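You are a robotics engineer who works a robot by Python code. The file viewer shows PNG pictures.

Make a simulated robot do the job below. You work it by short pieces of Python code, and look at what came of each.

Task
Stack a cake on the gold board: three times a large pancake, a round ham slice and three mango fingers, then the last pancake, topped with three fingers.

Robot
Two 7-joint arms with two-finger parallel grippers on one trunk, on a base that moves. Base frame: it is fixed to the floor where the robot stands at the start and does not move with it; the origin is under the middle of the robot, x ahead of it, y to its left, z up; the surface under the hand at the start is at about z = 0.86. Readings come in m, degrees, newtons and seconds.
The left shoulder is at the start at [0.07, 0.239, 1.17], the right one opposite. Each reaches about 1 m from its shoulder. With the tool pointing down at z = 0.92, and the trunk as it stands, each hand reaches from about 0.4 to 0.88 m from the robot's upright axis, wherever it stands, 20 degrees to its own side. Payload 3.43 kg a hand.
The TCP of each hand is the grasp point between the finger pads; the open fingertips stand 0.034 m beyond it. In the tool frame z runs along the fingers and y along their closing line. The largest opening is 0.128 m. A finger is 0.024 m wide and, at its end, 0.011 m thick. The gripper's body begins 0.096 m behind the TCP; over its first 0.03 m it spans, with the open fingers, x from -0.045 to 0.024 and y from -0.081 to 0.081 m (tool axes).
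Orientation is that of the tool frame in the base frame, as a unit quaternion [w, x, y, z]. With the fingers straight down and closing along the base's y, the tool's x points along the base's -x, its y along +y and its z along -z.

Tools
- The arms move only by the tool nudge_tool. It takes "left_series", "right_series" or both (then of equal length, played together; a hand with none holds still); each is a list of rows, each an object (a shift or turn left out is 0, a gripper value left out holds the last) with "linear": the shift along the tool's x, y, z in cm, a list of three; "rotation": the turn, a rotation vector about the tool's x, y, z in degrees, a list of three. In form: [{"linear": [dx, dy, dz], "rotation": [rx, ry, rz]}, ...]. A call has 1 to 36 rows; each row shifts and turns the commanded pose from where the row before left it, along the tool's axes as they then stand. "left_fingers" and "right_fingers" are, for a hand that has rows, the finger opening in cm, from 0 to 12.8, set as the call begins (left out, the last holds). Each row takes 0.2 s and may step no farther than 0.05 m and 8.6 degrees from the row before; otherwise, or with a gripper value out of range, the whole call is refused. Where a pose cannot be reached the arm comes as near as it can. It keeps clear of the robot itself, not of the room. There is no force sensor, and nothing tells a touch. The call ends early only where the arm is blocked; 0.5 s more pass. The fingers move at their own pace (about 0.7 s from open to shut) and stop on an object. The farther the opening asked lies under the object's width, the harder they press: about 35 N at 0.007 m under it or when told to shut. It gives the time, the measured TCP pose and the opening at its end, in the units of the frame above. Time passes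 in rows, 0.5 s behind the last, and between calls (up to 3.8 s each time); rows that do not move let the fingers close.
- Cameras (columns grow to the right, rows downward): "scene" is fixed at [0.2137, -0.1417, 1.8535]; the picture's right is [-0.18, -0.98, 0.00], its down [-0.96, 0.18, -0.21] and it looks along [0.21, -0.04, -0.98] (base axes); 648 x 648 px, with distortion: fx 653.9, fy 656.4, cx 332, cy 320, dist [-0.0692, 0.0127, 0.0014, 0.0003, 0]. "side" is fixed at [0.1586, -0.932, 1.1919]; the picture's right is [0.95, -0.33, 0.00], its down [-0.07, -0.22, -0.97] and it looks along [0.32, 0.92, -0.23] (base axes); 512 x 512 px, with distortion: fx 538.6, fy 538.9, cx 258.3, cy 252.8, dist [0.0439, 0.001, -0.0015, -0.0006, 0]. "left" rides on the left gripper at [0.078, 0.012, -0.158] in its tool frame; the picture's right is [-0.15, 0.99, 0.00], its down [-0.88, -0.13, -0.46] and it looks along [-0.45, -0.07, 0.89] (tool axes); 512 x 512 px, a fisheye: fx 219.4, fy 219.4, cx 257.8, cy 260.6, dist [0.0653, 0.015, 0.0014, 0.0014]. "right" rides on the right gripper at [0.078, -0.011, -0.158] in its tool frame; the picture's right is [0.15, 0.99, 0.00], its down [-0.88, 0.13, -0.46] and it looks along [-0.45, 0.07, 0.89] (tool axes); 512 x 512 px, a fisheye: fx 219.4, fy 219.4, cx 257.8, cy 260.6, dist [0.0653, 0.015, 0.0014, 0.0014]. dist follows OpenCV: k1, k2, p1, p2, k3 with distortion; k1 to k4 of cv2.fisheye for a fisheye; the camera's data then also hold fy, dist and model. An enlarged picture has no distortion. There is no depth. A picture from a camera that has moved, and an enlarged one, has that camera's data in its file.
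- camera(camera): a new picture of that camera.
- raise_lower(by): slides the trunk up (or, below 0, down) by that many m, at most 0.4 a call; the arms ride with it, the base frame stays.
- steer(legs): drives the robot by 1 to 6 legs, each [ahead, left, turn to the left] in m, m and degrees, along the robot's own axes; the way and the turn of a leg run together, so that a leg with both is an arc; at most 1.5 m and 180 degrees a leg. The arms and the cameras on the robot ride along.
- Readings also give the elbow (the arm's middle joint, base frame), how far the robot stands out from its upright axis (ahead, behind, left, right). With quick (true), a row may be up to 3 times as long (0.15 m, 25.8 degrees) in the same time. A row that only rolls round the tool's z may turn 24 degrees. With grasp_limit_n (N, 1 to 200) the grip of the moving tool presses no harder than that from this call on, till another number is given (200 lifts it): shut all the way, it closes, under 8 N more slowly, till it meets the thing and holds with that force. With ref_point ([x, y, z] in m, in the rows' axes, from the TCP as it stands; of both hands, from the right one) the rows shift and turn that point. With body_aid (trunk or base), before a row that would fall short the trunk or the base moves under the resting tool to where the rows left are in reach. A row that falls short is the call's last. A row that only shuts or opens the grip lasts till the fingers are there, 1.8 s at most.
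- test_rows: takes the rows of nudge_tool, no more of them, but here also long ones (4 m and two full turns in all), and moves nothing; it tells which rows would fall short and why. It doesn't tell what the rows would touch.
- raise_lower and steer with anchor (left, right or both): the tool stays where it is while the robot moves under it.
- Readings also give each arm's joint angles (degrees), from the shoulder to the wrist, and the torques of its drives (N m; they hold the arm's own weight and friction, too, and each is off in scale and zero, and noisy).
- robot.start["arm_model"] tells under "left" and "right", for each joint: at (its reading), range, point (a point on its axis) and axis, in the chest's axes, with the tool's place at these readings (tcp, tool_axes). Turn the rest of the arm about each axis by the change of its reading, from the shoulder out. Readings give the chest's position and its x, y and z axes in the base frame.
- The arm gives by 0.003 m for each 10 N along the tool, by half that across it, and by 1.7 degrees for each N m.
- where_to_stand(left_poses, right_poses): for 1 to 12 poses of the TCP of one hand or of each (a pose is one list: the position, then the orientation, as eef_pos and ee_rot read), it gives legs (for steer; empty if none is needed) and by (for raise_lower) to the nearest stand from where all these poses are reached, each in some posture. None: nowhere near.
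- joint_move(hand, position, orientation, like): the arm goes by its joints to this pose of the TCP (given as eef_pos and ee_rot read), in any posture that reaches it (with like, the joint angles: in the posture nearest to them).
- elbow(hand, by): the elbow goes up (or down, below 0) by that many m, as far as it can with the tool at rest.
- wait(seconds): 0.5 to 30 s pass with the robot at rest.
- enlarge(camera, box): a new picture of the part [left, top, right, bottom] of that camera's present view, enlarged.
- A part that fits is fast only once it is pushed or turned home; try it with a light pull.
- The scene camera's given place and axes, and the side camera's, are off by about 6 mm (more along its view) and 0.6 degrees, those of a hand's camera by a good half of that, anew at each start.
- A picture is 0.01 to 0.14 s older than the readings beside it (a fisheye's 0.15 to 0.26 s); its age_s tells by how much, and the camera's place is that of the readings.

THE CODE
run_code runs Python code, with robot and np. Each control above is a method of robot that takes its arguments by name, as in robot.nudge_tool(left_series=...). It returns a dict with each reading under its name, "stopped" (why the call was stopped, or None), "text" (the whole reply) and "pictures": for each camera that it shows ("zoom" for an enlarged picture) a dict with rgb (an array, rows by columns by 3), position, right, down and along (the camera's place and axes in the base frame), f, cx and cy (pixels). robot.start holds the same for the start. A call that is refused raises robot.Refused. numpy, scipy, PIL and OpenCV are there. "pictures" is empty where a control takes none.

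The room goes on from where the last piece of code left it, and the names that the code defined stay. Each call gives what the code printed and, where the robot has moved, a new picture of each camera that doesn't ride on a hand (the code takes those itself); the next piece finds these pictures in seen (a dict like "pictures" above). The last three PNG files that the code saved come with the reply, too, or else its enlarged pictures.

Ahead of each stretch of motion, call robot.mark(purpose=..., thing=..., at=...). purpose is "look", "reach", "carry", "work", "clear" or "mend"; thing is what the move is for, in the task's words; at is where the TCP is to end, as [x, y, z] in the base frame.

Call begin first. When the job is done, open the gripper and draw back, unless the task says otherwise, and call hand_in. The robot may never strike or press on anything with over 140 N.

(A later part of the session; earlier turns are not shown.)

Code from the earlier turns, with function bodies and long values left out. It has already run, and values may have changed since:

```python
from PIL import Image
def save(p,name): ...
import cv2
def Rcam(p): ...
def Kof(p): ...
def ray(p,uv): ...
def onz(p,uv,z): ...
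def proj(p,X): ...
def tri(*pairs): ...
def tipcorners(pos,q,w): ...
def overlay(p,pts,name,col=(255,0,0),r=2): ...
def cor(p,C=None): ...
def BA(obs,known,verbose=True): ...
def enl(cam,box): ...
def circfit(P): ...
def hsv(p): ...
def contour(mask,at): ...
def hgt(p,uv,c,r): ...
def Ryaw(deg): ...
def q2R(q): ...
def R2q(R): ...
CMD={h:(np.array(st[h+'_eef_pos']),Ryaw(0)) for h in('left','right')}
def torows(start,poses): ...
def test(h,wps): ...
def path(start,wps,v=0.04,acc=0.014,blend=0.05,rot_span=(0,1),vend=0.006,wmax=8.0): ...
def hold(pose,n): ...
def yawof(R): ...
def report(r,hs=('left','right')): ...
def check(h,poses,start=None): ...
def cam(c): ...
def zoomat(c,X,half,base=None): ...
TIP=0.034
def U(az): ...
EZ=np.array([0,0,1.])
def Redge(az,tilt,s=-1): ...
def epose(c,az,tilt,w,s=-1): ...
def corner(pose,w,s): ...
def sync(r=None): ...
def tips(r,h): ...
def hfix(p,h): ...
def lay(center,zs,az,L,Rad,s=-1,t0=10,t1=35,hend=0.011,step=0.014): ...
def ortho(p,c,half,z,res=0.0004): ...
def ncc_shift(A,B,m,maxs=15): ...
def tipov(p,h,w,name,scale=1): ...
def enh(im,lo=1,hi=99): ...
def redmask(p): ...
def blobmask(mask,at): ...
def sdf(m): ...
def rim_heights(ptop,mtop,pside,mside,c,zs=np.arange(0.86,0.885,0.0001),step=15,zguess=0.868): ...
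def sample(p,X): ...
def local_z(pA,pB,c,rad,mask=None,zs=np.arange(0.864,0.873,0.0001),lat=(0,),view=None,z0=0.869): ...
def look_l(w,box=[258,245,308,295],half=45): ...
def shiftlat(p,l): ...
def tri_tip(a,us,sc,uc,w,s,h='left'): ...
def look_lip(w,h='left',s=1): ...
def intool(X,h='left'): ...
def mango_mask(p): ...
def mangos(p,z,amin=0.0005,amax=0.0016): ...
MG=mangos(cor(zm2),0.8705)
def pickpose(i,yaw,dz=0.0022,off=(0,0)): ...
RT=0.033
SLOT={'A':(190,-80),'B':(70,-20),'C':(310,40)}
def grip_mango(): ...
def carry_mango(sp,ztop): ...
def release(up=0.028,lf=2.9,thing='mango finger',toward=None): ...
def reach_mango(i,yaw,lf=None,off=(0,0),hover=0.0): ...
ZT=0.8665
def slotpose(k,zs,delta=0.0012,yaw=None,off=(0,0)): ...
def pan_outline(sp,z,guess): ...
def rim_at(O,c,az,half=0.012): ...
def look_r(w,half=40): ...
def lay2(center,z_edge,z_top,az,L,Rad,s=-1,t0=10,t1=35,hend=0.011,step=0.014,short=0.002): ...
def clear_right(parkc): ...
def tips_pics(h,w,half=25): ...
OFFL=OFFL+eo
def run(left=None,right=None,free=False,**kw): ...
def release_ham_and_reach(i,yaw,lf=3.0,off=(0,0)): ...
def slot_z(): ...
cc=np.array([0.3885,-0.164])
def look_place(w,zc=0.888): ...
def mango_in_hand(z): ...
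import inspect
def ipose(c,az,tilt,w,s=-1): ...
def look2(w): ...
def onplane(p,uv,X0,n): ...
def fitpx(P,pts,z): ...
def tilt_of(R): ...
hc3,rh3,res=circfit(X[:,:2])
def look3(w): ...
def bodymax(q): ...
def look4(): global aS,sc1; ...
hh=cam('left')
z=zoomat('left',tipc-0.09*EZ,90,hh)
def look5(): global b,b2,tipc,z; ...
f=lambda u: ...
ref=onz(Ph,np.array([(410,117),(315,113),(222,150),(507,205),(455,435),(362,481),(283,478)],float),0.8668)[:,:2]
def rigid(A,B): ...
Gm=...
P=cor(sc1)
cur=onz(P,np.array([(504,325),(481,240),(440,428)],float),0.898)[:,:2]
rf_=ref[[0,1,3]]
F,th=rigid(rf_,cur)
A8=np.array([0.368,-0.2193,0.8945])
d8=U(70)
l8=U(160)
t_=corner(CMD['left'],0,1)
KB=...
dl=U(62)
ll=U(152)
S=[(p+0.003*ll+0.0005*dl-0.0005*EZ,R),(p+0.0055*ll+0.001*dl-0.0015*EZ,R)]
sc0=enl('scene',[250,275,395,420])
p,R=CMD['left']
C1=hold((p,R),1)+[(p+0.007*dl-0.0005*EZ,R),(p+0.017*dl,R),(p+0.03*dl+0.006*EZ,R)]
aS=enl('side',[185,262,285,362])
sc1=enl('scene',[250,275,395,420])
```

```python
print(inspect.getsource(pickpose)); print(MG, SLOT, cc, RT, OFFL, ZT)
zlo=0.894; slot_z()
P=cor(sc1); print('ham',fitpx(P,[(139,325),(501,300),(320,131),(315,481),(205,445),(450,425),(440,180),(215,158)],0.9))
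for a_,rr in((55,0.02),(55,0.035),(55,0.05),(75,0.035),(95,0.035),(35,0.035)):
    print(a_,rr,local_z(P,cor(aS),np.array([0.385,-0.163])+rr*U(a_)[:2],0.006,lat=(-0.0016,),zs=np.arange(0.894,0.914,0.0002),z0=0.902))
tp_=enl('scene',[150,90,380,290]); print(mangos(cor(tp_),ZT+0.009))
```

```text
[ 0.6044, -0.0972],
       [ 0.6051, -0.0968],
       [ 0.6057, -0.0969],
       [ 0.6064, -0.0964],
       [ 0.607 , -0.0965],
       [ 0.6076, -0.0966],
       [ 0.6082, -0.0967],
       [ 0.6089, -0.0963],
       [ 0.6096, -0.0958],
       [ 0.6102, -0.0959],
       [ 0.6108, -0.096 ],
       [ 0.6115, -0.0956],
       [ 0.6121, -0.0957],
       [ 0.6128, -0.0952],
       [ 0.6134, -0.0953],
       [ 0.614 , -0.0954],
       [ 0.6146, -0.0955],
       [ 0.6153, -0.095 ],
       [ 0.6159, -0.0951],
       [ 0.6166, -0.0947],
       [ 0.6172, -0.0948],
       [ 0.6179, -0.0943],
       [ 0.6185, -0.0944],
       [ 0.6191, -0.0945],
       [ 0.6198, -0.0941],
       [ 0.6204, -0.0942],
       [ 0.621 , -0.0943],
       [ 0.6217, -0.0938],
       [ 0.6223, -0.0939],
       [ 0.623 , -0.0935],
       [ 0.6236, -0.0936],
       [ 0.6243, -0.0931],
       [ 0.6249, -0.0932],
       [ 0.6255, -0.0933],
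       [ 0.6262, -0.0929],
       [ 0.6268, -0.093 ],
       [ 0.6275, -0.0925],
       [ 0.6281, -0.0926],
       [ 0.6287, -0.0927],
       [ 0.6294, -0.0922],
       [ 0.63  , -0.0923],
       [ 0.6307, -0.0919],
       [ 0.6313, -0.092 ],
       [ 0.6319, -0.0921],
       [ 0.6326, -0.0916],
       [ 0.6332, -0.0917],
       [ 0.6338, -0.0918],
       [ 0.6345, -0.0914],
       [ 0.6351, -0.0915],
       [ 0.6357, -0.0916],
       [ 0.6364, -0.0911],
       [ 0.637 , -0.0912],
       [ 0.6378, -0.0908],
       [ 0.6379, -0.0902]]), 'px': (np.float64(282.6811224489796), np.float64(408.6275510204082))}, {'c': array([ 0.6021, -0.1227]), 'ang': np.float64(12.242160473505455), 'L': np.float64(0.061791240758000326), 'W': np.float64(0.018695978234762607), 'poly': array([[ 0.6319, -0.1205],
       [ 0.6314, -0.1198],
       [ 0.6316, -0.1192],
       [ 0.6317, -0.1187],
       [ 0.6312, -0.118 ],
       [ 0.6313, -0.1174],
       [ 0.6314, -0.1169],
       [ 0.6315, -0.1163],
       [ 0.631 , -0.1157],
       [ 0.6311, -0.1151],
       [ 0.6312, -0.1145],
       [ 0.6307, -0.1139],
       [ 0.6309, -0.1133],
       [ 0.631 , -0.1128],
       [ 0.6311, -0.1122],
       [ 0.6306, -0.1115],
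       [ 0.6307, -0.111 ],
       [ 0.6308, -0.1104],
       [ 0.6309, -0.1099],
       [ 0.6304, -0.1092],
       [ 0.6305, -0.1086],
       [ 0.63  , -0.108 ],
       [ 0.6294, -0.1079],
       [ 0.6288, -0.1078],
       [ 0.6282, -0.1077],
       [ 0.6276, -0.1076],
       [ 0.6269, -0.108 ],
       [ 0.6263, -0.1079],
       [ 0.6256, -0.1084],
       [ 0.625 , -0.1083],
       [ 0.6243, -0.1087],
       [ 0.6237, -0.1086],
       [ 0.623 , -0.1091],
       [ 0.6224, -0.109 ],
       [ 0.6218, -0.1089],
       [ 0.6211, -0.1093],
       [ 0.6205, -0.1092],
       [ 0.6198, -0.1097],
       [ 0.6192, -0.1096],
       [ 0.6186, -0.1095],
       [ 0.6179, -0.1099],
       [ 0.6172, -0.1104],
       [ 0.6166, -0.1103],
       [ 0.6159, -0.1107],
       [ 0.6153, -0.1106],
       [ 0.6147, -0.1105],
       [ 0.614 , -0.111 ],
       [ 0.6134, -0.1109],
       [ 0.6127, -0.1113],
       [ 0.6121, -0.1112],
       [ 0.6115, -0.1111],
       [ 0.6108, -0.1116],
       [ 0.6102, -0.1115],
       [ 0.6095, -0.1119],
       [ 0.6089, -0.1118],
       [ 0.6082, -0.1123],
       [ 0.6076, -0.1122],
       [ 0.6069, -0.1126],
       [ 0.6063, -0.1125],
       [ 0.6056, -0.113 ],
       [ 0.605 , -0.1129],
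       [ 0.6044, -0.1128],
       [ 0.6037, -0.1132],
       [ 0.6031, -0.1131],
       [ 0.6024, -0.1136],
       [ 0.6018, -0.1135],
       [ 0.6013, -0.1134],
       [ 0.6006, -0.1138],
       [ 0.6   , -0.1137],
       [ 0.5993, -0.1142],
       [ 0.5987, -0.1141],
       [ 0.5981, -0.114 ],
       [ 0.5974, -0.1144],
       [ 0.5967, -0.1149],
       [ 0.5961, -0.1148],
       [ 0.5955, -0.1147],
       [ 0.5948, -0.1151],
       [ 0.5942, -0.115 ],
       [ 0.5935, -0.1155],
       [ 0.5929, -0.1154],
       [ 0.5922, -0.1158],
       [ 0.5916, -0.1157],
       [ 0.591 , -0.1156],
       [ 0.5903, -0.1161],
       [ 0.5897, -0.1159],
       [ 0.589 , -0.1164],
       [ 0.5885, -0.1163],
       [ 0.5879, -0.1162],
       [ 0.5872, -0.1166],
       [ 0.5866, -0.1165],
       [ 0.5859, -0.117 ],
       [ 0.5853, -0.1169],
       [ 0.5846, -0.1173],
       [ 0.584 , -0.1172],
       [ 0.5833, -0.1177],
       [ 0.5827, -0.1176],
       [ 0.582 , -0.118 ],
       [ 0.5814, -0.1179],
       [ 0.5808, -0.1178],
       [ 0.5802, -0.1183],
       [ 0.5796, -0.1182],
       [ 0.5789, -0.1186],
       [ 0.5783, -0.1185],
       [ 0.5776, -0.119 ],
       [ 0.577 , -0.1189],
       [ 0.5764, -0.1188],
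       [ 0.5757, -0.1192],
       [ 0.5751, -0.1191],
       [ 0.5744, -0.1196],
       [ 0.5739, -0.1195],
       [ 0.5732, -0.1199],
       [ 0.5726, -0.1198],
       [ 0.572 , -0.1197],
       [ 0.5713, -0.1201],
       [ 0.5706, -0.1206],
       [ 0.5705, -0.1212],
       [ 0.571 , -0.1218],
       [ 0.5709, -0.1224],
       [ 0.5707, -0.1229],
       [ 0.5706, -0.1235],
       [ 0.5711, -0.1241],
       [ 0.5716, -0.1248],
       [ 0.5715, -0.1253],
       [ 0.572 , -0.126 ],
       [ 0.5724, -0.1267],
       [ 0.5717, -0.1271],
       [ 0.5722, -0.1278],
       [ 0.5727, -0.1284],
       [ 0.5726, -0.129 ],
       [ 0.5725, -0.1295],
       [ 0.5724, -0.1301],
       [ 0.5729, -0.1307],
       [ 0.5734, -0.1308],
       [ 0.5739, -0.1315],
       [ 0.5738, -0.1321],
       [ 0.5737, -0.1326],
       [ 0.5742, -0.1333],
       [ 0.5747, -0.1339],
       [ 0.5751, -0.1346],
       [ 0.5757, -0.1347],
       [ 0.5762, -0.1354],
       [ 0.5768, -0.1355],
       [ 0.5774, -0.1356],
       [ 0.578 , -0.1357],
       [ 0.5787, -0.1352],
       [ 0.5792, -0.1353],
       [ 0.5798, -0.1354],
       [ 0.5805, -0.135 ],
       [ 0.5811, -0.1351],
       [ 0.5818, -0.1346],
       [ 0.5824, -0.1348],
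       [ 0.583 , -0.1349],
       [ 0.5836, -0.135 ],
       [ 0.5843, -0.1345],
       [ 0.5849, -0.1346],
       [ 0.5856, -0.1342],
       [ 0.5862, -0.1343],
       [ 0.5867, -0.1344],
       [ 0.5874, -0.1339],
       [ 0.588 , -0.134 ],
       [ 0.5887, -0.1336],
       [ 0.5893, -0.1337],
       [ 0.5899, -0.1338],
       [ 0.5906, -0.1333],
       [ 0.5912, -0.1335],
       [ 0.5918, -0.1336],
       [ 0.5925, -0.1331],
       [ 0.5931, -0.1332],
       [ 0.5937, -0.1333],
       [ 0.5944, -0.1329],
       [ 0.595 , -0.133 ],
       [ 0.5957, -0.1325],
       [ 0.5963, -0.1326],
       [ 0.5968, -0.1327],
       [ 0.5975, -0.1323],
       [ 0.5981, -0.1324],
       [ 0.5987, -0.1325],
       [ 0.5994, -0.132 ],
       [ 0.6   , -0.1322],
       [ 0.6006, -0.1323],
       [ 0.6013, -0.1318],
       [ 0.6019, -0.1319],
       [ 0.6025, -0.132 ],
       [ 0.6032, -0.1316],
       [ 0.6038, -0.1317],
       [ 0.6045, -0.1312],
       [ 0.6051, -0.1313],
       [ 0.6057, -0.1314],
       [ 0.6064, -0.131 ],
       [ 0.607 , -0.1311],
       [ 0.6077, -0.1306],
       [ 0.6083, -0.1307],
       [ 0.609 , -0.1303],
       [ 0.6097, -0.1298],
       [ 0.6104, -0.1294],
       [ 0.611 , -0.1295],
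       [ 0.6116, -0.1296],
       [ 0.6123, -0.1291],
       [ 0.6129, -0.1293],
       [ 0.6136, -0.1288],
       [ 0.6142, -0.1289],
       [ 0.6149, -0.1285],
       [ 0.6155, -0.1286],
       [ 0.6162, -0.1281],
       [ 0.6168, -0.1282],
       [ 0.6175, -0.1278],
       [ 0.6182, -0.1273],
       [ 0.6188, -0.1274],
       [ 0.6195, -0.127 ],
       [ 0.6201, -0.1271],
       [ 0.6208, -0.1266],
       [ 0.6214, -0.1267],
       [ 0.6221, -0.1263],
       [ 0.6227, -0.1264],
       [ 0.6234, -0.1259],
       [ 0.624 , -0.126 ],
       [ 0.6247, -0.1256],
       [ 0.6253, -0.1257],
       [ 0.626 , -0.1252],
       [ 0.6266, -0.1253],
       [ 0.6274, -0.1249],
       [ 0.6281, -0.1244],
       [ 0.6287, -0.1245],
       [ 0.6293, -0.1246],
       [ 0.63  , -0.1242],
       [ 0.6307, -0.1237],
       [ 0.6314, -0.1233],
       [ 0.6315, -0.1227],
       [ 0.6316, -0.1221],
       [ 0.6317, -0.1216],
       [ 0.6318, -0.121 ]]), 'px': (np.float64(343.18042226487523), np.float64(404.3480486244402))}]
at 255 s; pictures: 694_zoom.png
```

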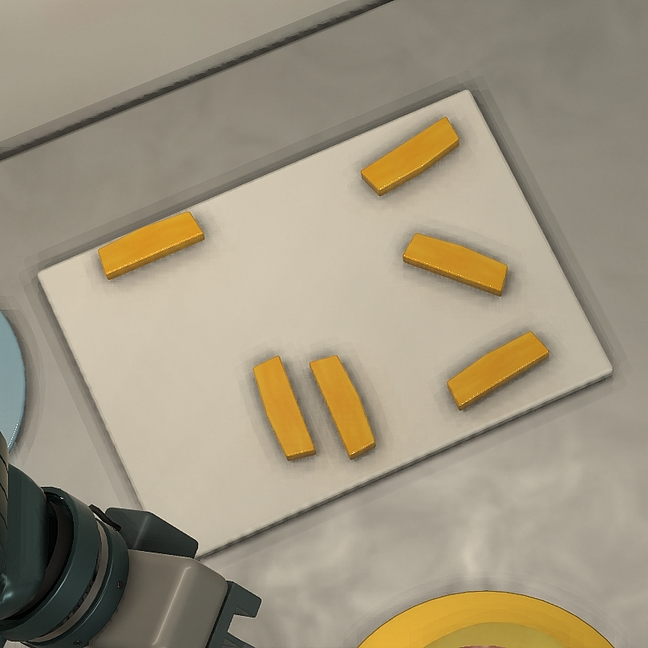

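```python
print(SLOT, cc, RT, OFFL, ZT)
zlo=0.894; slot_z()
print('ham',fitpx(P,[(139,325),(501,300),(320,131),(315,481),(205,445),(450,425),(440,180),(215,158)],0.9))
for a_,rr in((55,0.02),(55,0.035),(55,0.05),(75,0.035),(95,0.035),(35,0.035)):
    print(a_,rr,local_z(P,cor(aS),np.array([0.385,-0.163])+rr*U(a_)[:2],0.006,lat=(-0.0016,),zs=np.arange(0.894,0.914,0.0002),z0=0.902))
for m in mangos(cor(tp_),ZT+0.009): print(m['c'],round(m['ang'],1),round(m['L'],4),round(m['W'],4))
for i in(0,2,3,7,8,9): print(i,MG[i]['c'],round(MG[i]['ang'],1))
```

```text
{'A': (190, -80), 'B': (70, -20), 'C': (310, 40)} [ 0.3885 -0.164 ] 0.033 [ 0.0013 -0.0001 -0.001 ] 0.8665
A [(0.97, 0.9006), (0.573, 0.9008), (0.924, 0.9008)]
B [(0.983, 0.9002), (0.82, 0.9014), (0.813, 0.904)]
C [(0.949, 0.901), (0.962, 0.9006), (0.974, 0.9002)]
ham (array([ 0.3848, -0.1613]), np.float64(0.05938286244752062), np.float64(0.001241089136270919))
55 0.02 (0.961, 0.9008, -0.0016)
55 0.035 (0.882, 0.9024, -0.0016)
55 0.05 (0.661, 0.894, -0.0016)
75 0.035 (0.954, 0.9002, -0.0016)
95 0.035 (0.988, 0.9002, -0.0016)
35 0.035 (0.929, 0.9044, -0.0016)
[ 0.7452 -0.1888] -65.3 0.0612 0.0215
[ 0.7209 -0.0293] -75.9 0.061 0.0219
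[ 0.6751 -0.2017] 57.6 0.0613 0.0212
[ 0.607  -0.2115] -67.8 0.0612 0.0202
[ 0.6061 -0.0875] 10.0 0.062 0.0188
[ 0.6021 -0.1227] 12.2 0.0618 0.0187
0 [ 0.7477 -0.1893] -65.3
2 [ 0.7236 -0.0287] -76.0
3 [ 0.6772 -0.202 ] 57.5
7 [ 0.6087 -0.2119] -67.9
8 [ 0.6081 -0.0872] 10.1
9 [ 0.6028 -0.1223] 12.1
at 255 s; pictures: none, as the robot has not moved
```

```python
gp=pickpose(7,-67.9); over=np.r_[gp[0][:2],ZT+0.009+TIP+0.035]
p=CMD['left'][0]
T=path(CMD['left'],[p+np.array([0.04,-0.015,0.015]),over+0.005*EZ,gp],v=0.035,acc=0.012,vend=0.002,blend=0.035,rot_span=(0,0.8))
assert check('left',T); print(min(np.linalg.norm(corner(q,0,1)[:2]-cc) for q in T))
robot.mark(purpose='reach',thing='mango finger',at=list(gp[0]))
r=run(left=T,lf=3.0)
hh=cam('left'); z=zoomat('left',corner(CMD['left'],0,1),60,hh); save(z,'a.png')
```

```text
left 12 left hand would fall short: row 9, 10 (row 9: joint 7 at its end (1 is at the shoulder); short by 0.006 m and 0.0 degrees; another posture of the arm reaches the last pose; with body_aid the robot looks for a place from which the rows are in reach)
Traceback (most recent call last):
  File "code146", line 4, in <module>
    assert check('left',T); print(min(np.linalg.norm(corner(q,0,1)[:2]-cc) for q in T))
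           ~~~~~^^^^^^^^^^
AssertionError
at 255 s; pictures: scene, side
```

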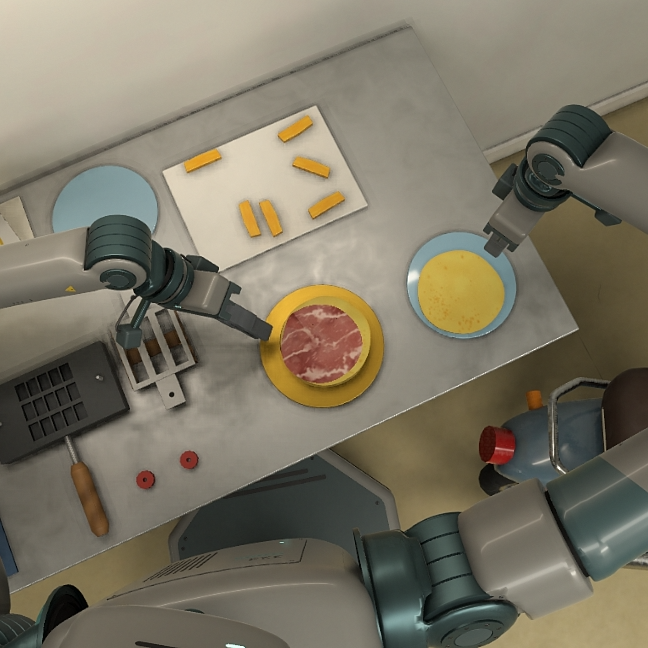

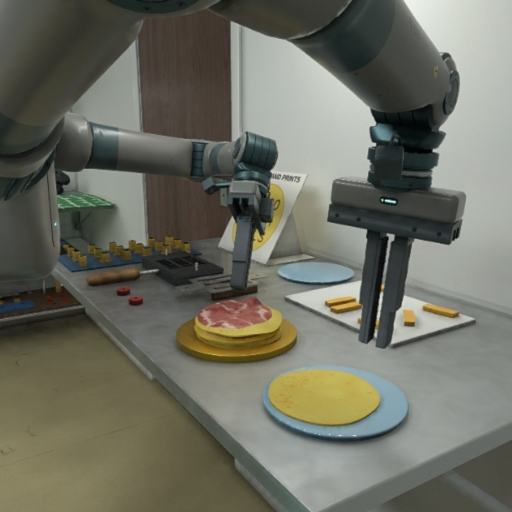

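```python
gp=pickpose(9,11.5); hv=(gp[0]+0.011*EZ,gp[1]); over=np.r_[gp[0][:2],ZT+0.009+TIP+0.035]
p=CMD['left'][0]
T=path(CMD['left'],[p+np.array([0.04,-0.008,0.012]),over+0.003*EZ,hv],v=0.035,acc=0.012,vend=0.003,blend=0.03,rot_span=(0,0.85))
assert check('left',T); print(min(np.linalg.norm(corner(q,0,1)[:2]-cc) for q in T))
robot.mark(purpose='reach',thing='mango finger',at=list(gp[0]))
r=run(left=T,lf=2.35)
hh=cam('left'); z=zoomat('left',corner(CMD['left'],0,1),50,hh); Image.fromarray(cv2.resize(z['rgb'],None,fx=1.5,fy=1.5)).save('a.png')
s_=zoomat('scene',corner(CMD['left'],0,1),30); tipov(cor(s_),'left',0.0255,'b.png')
a=zoomat('side',corner(CMD['left'],0,1),30); tipov(cor(a),'left',0.0255,'c.png',1.5)
```

```text
left 11 every row is in reach
0.0867465292557302
left pos [0.6016, -0.1202, 0.9131] err mm [-2.5  2.2  0.4] rot err [ 0.    0.   -0.02] yaw 11.5 grip 0.0233 q [92.3, -0.4, -96.6, 78.3, -86.6, 83.7, -90.0] tq [25.53, 0.45, 7.0, -2.56, 0.04, 0.0, -0.04]
t 257.9 stopped None chest [0.0054, -0.0037, 1.1717]
at 258 s; pictures: scene, side, a.png, b.png, c.png
```

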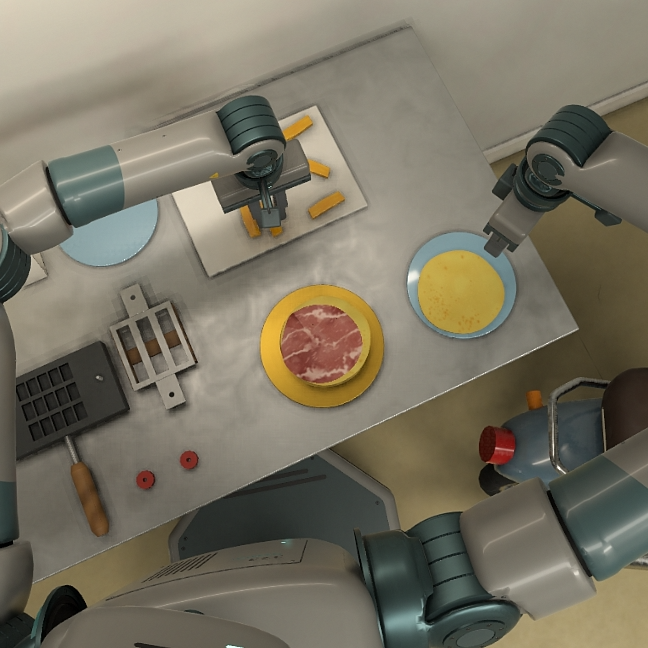

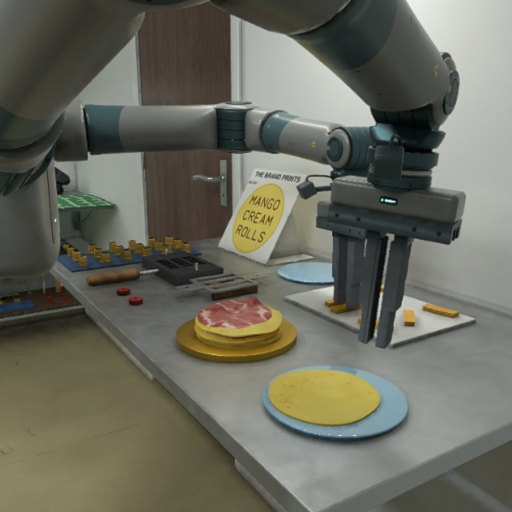

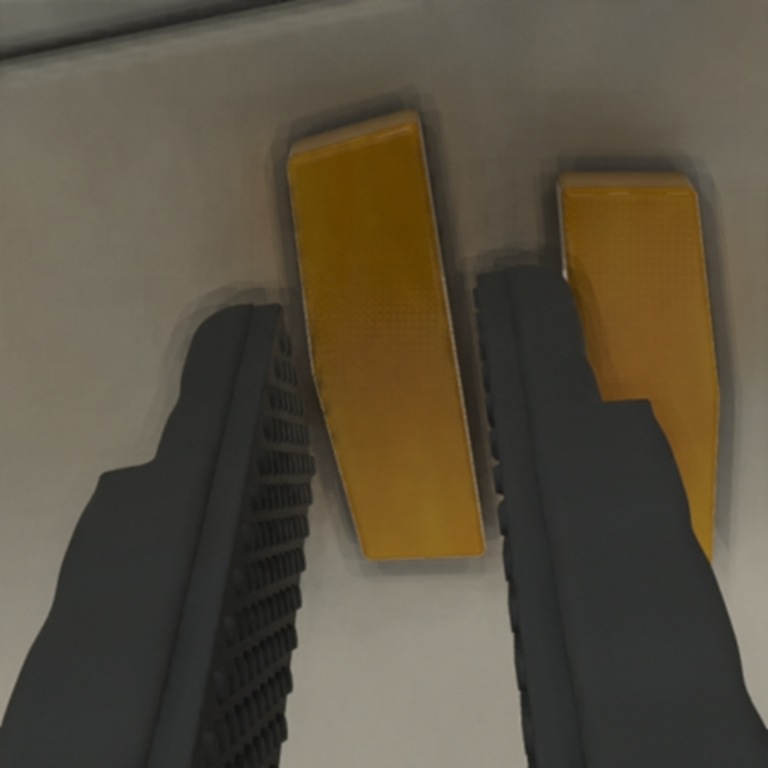

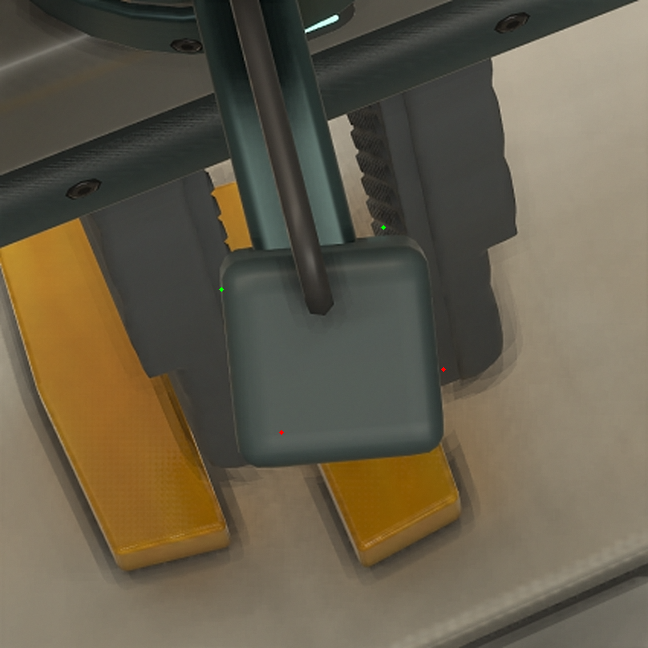

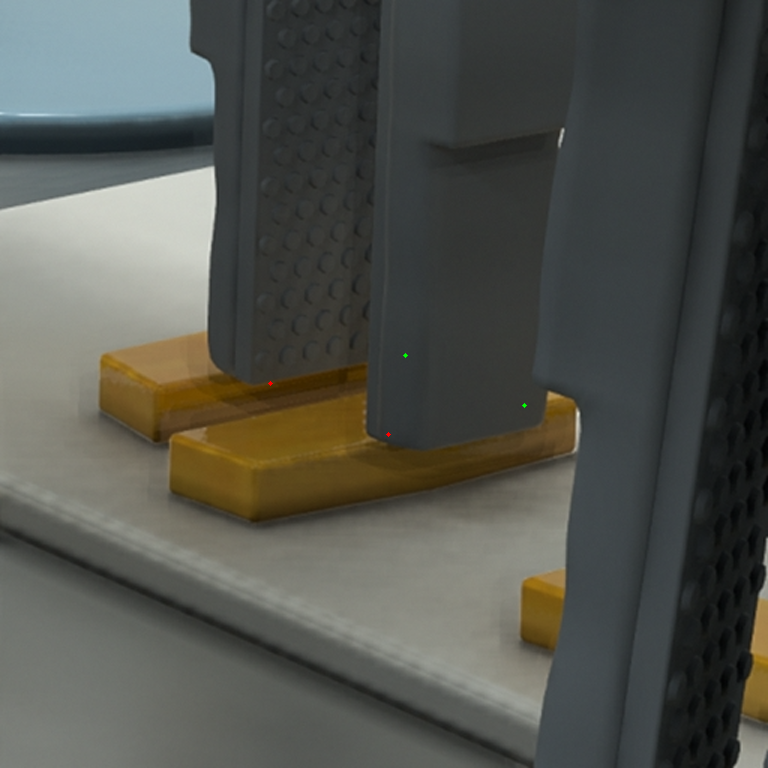

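```python
sh=-0.0017*U(101.5); p,R=CMD['left']
S=[(p+sh-0.0008*EZ,R),(p+sh-0.005*EZ,R),(p+sh-0.009*EZ,R),(p+sh-0.011*EZ,R)]
robot.mark(purpose='reach',thing='mango finger',at=list(S[-1][0]))
r=run(left=S)
hh=cam('left'); z=zoomat('left',corner(CMD['left'],0,1),50,hh); save(z,'a.png')
assert r['left_eef_pos'][2]-CMD['left'][0][2]<0.0045
w=grip_mango()
hh=cam('left'); z=zoomat('left',corner(CMD['left'],0,1),50,hh); save(z,'b.png')
```

```text
left pos [0.6019, -0.1224, 0.9038] err mm [-2.6  1.7  2.1] rot err [-0.1  -0.13 -0.02] yaw 11.5 grip 0.0233 q [91.4, -0.7, -97.1, 77.7, -87.3, 82.9, -90.3] tq [24.78, -0.36, 6.59, -2.4, -0.18, 0.28, -0.04]
t 259.0 stopped None chest [0.0054, -0.0036, 1.1717]
grip 0.0186 259.8
at 260 s; pictures: scene, side, a.png, b.png
```

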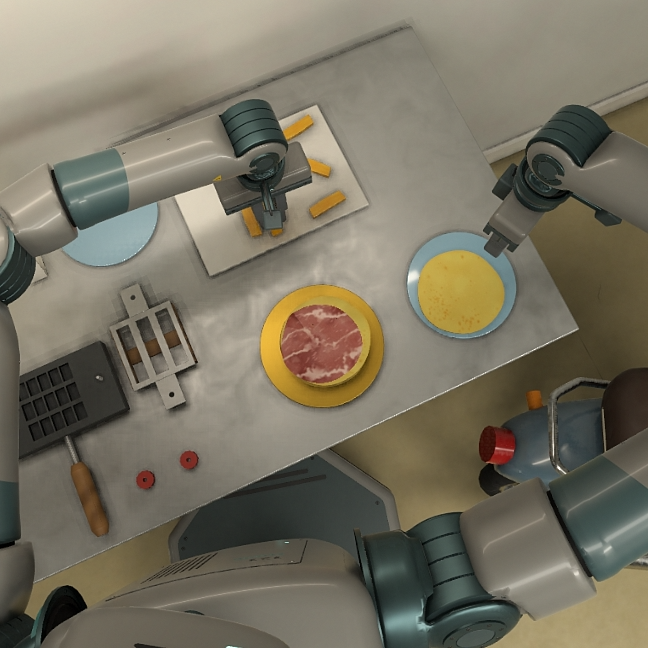

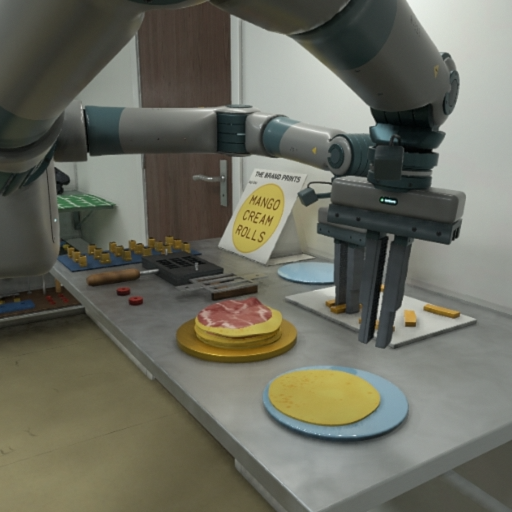

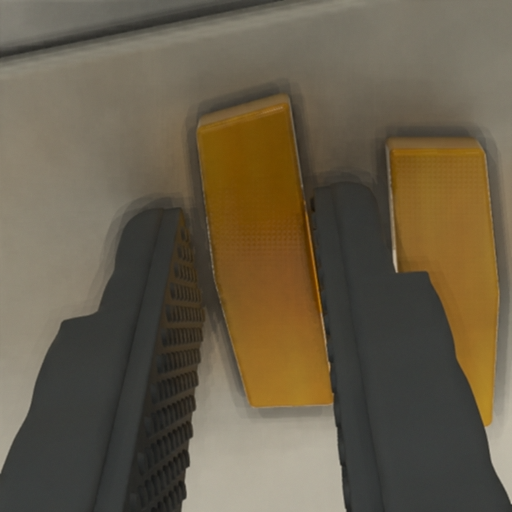

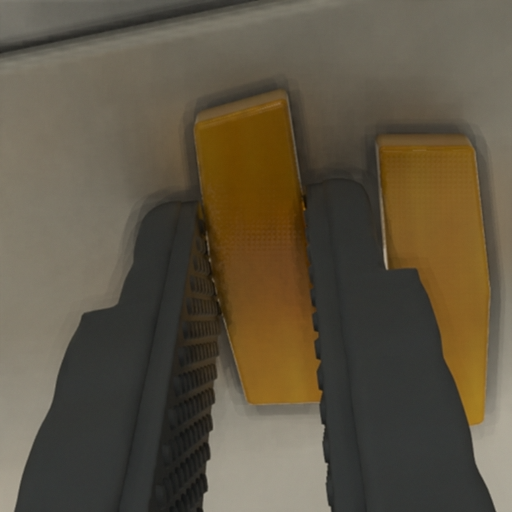

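```python
sp=slotpose('B',0.9006,delta=0.0018,off=(0.002,0.0015))
r=carry_mango(sp,0.908)
a=zoomat('side',corner(CMD['left'],0,1),35); tipov(cor(a),'left',0.0205,'a.png',1.8)
hh=cam('left'); z=zoomat('left',corner(CMD['left'],0,1),70,hh); save(z,'b.png')
```

```text
left 11 every row is in reach
left pos [0.4044, -0.1286, 0.9351] err mm [ 1.3  3.  -0.6] rot err [0.02 0.11 0.3 ] yaw -20.0 grip 0.0186 q [95.5, -1.4, -94.5, 111.0, -86.7, 83.6, -87.7] tq [20.82, 0.69, 6.26, -1.67, -0.06, -0.03, -0.07]
t 262.4 stopped None chest [0.0042, -0.0026, 1.1698]
at 262 s; pictures: scene, side, a.png, b.png
```

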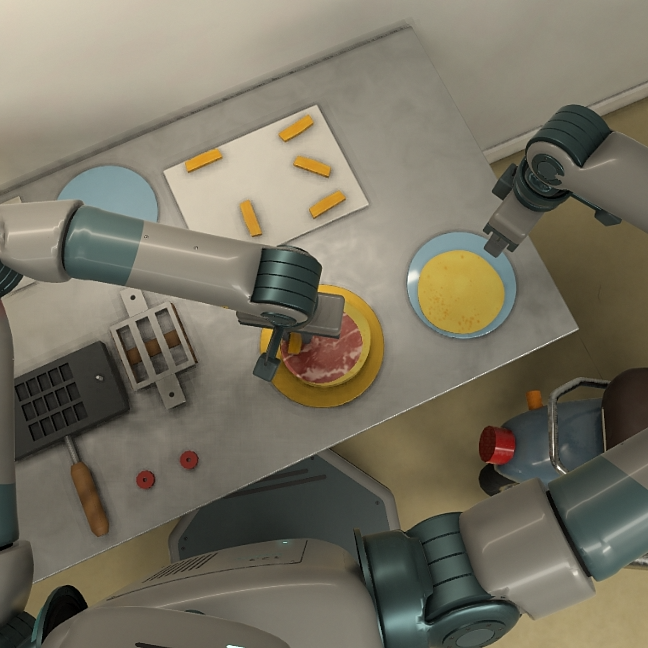

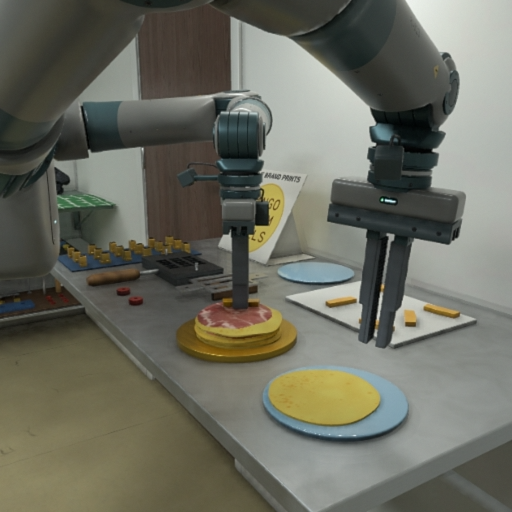

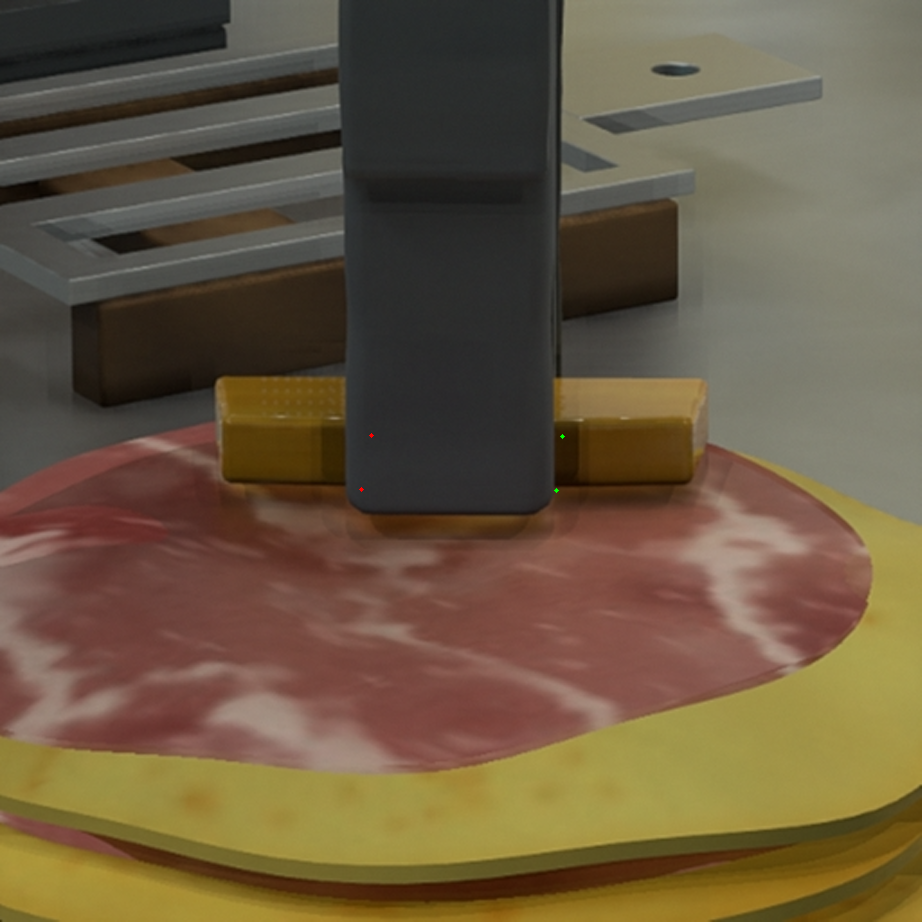

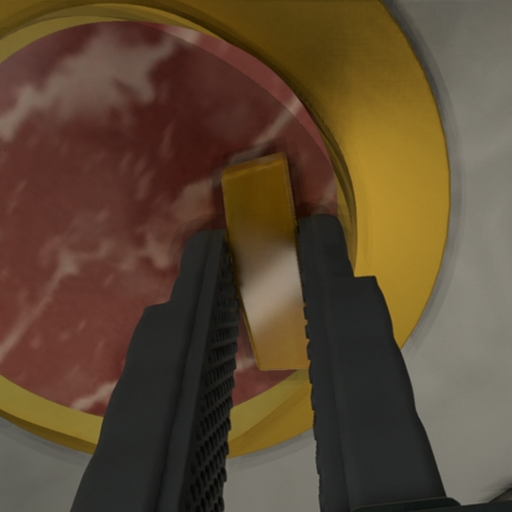

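```python
release(up=0.026,lf=2.8)
toff=np.array([0.0003,-0.002])
tp_=enl('scene',[150,90,380,290])
ms=mangos(cor(tp_),ZT+0.009)
for m in ms: print(m['c'],round(m['ang'],1),round(m['L'],4),round(m['W'],4))
aS=enl('side',[185,262,285,362]); Image.fromarray(cv2.resize(aS['rgb'],None,fx=1.8,fy=1.8)).save('a.png'); save(tp_,'b.png')
```

```text
[ 0.746  -0.1903] -65.2 0.0612 0.0215
[ 0.7214 -0.0307] -75.7 0.0608 0.022
[ 0.676  -0.2031] 57.8 0.0613 0.0211
[ 0.608  -0.2131] -67.9 0.061 0.0197
[ 0.6066 -0.0892] 10.2 0.062 0.0187
[ 0.4555 -0.2088] 51.7 0.0801 0.0219
at 269 s; pictures: scene, side, a.png, b.png
```

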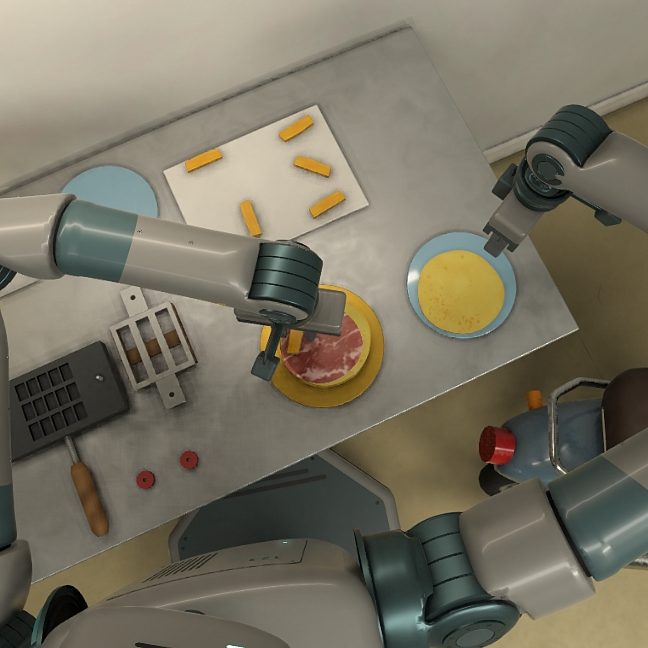

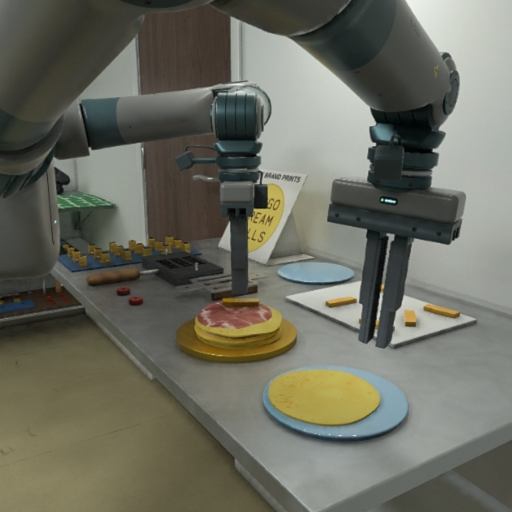

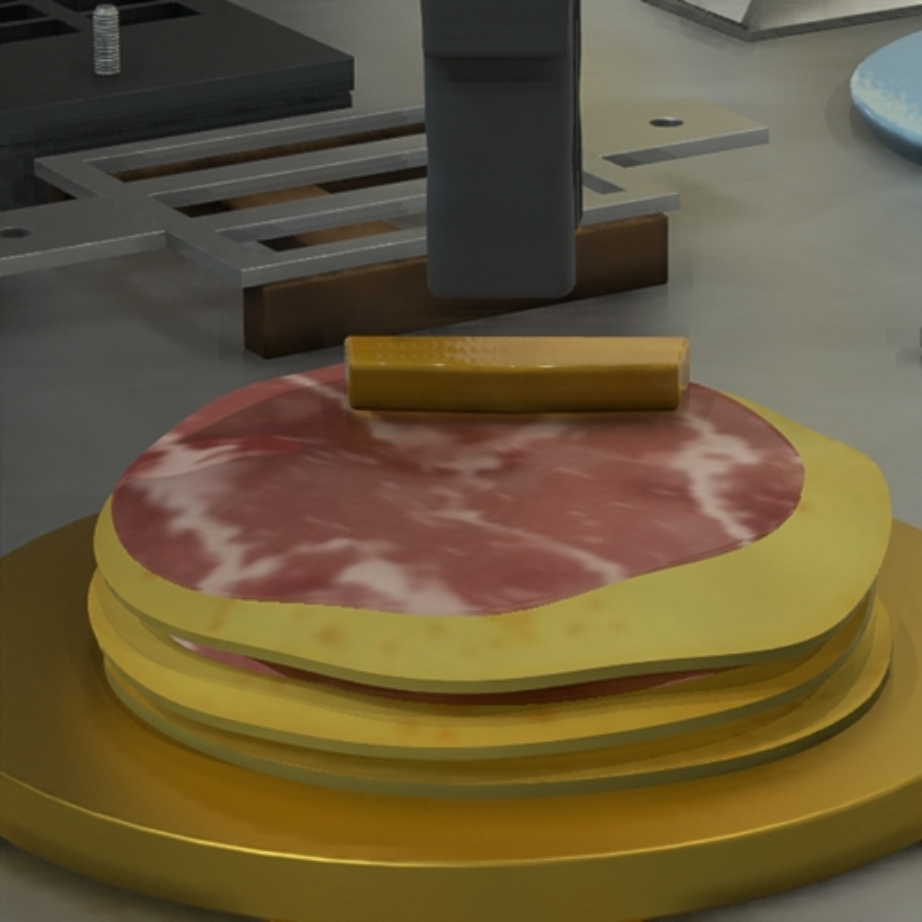

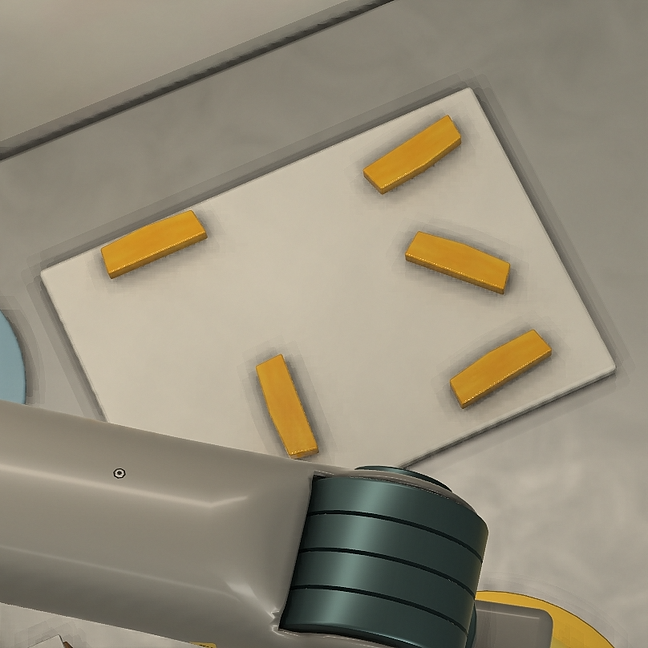

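```python
for i in(0,2,3,7,8): MG[i]['c']=MG[i]['c']+np.array([0.0008,-0.0015])
r=reach_mango(3,57.7,lf=3.0,hover=0.0012)
hh=cam('left'); z=zoomat('left',corner(CMD['left'],0,1),50,hh); save(z,'a.png')
w=grip_mango()
sp=slotpose('C',0.9006,delta=0.0022,off=(0.001,0.0))
r=carry_mango(sp,0.910)
a=zoomat('side',corner(CMD['left'],0,1),35); tipov(cor(a),'left',0.0205,'b.png',1.8)
hh=cam('left'); z=zoomat('left',corner(CMD['left'],0,1),70,hh); save(z,'c.png')
```

```text
left 16 every row is in reach
left pos [0.6799, -0.2032, 0.9038] err mm [0.6 0.4 0.9] rot err [0.05 0.16 0.1 ] yaw 57.7 grip 0.0315 q [90.1, -20.3, -98.1, 36.2, -83.4, 85.2, -66.0] tq [25.91, -1.11, 4.31, -1.95, 0.11, 0.19, -0.11]
t 273.0 stopped None chest [0.0044, -0.0031, 1.1712]
grip 0.0183 274.8
left 13 every row is in reach
left pos [0.4111, -0.1872, 0.9364] err mm [-0.9  2.2  0.3] rot err [-0.07 -0.15  0.13] yaw 40.0 grip 0.0183 q [97.4, -8.9, -96.1, 101.0, -84.5, 81.4, -30.9] tq [21.5, 0.25, 6.98, -1.48, 0.28, 0.25, -0.11]
t 278.6 stopped None chest [0.0039, -0.0028, 1.1708]
at 279 s; pictures: scene, side, a.png, b.png, c.png
```

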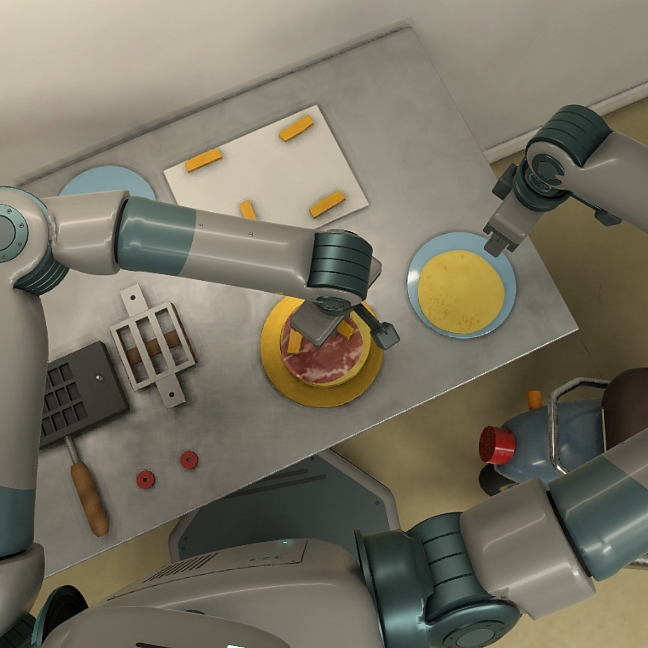

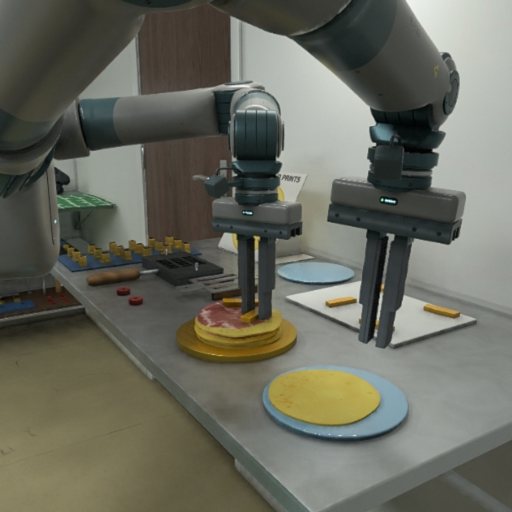

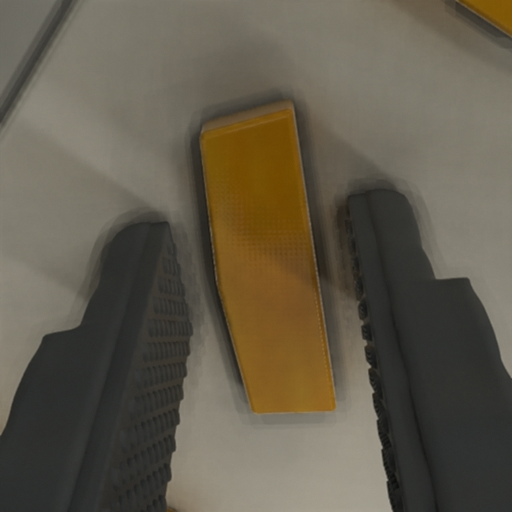

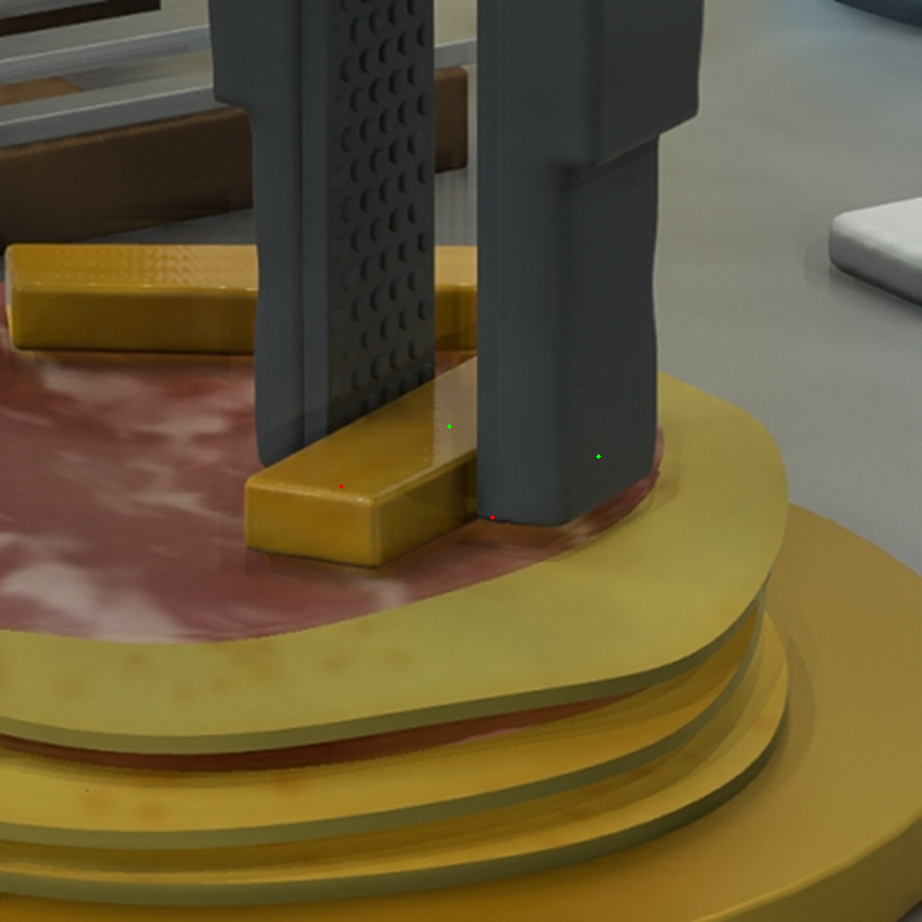

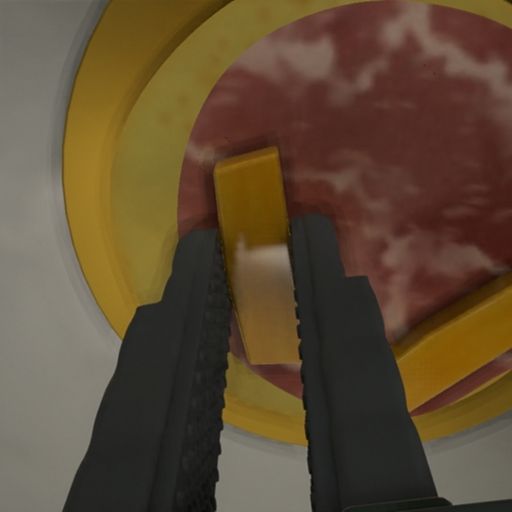

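```python
release(up=0.026,lf=2.9)
r=reach_mango(7,112.1,hover=0.0012)
hh=cam('left'); z=zoomat('left',corner(CMD['left'],0,1),50,hh); save(z,'a.png')
sc1=enl('scene',[250,275,395,420]); save(sc1,'b.png')
```

```text
left 15 every row is in reach
left pos [0.6115, -0.2107, 0.9041] err mm [0.6 2.8 1.2] rot err [ 0.13 -0.22 -0.24] yaw 112.1 grip 0.0295 q [93.4, -14.8, -101.5, 59.0, -81.2, 81.0, 4.6] tq [25.96, -0.21, 5.56, -1.06, -0.03, 0.05, -0.14]
t 283.5 stopped None chest [0.0043, -0.0028, 1.1715]
at 284 s; pictures: scene, side, a.png, b.png
```

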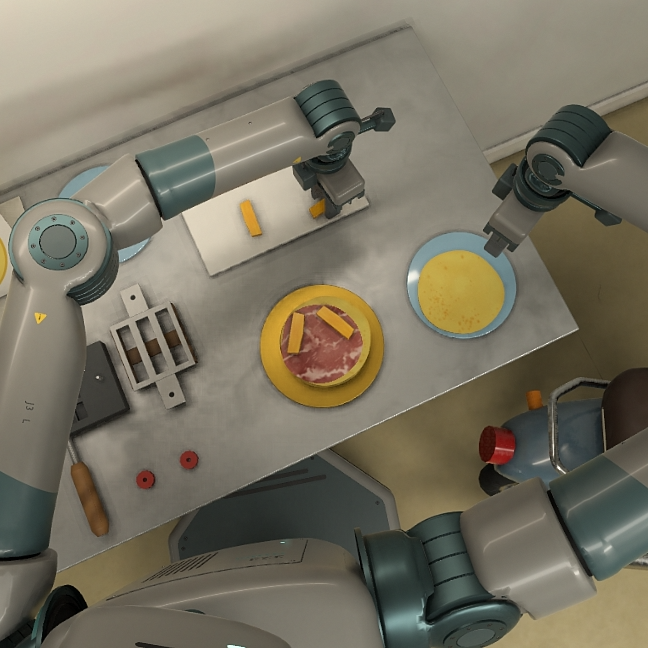

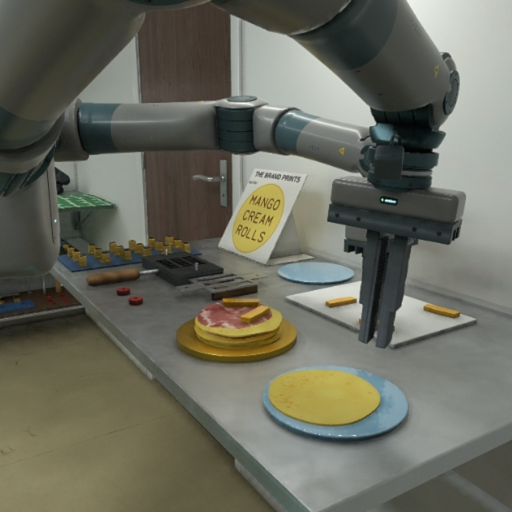

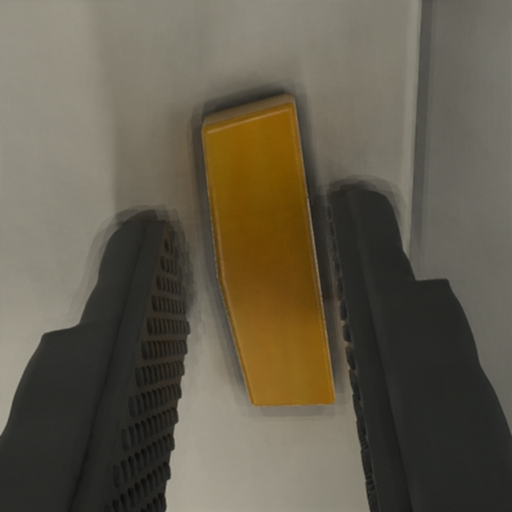

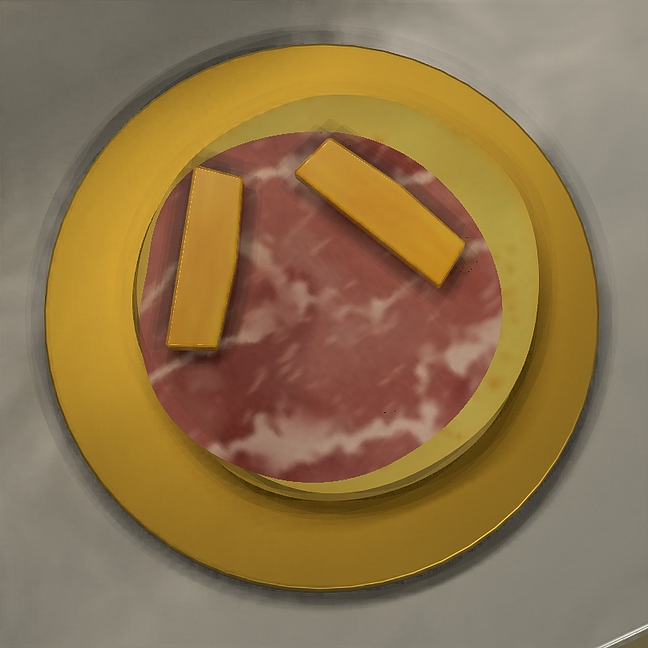

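```python
w=grip_mango()
sp=slotpose('A',0.9007,delta=0.0022,yaw=100,off=(0.001,0.0))
r=carry_mango(sp,0.910)
a=zoomat('side',corner(CMD['left'],0,1),35); tipov(cor(a),'left',0.0205,'b.png',1.8)
hh=cam('left'); z=zoomat('left',corner(CMD['left'],0,1),70,hh); save(z,'c.png')
```

```text
grip 0.0185 284.7
left 12 every row is in reach
left pos [0.3585, -0.1689, 0.9374] err mm [0.2 0.9 1.2] rot err [ 0.01 -0.16  0.07] yaw 100.0 grip 0.0185 q [101.9, -9.4, -98.7, 110.8, -82.9, 76.0, 38.6] tq [19.69, 1.73, 7.6, -2.11, 0.01, 0.08, -0.1]
t 287.7 stopped None chest [0.0034, -0.0031, 1.1702]
at 288 s; pictures: scene, side, b.png, c.png
```

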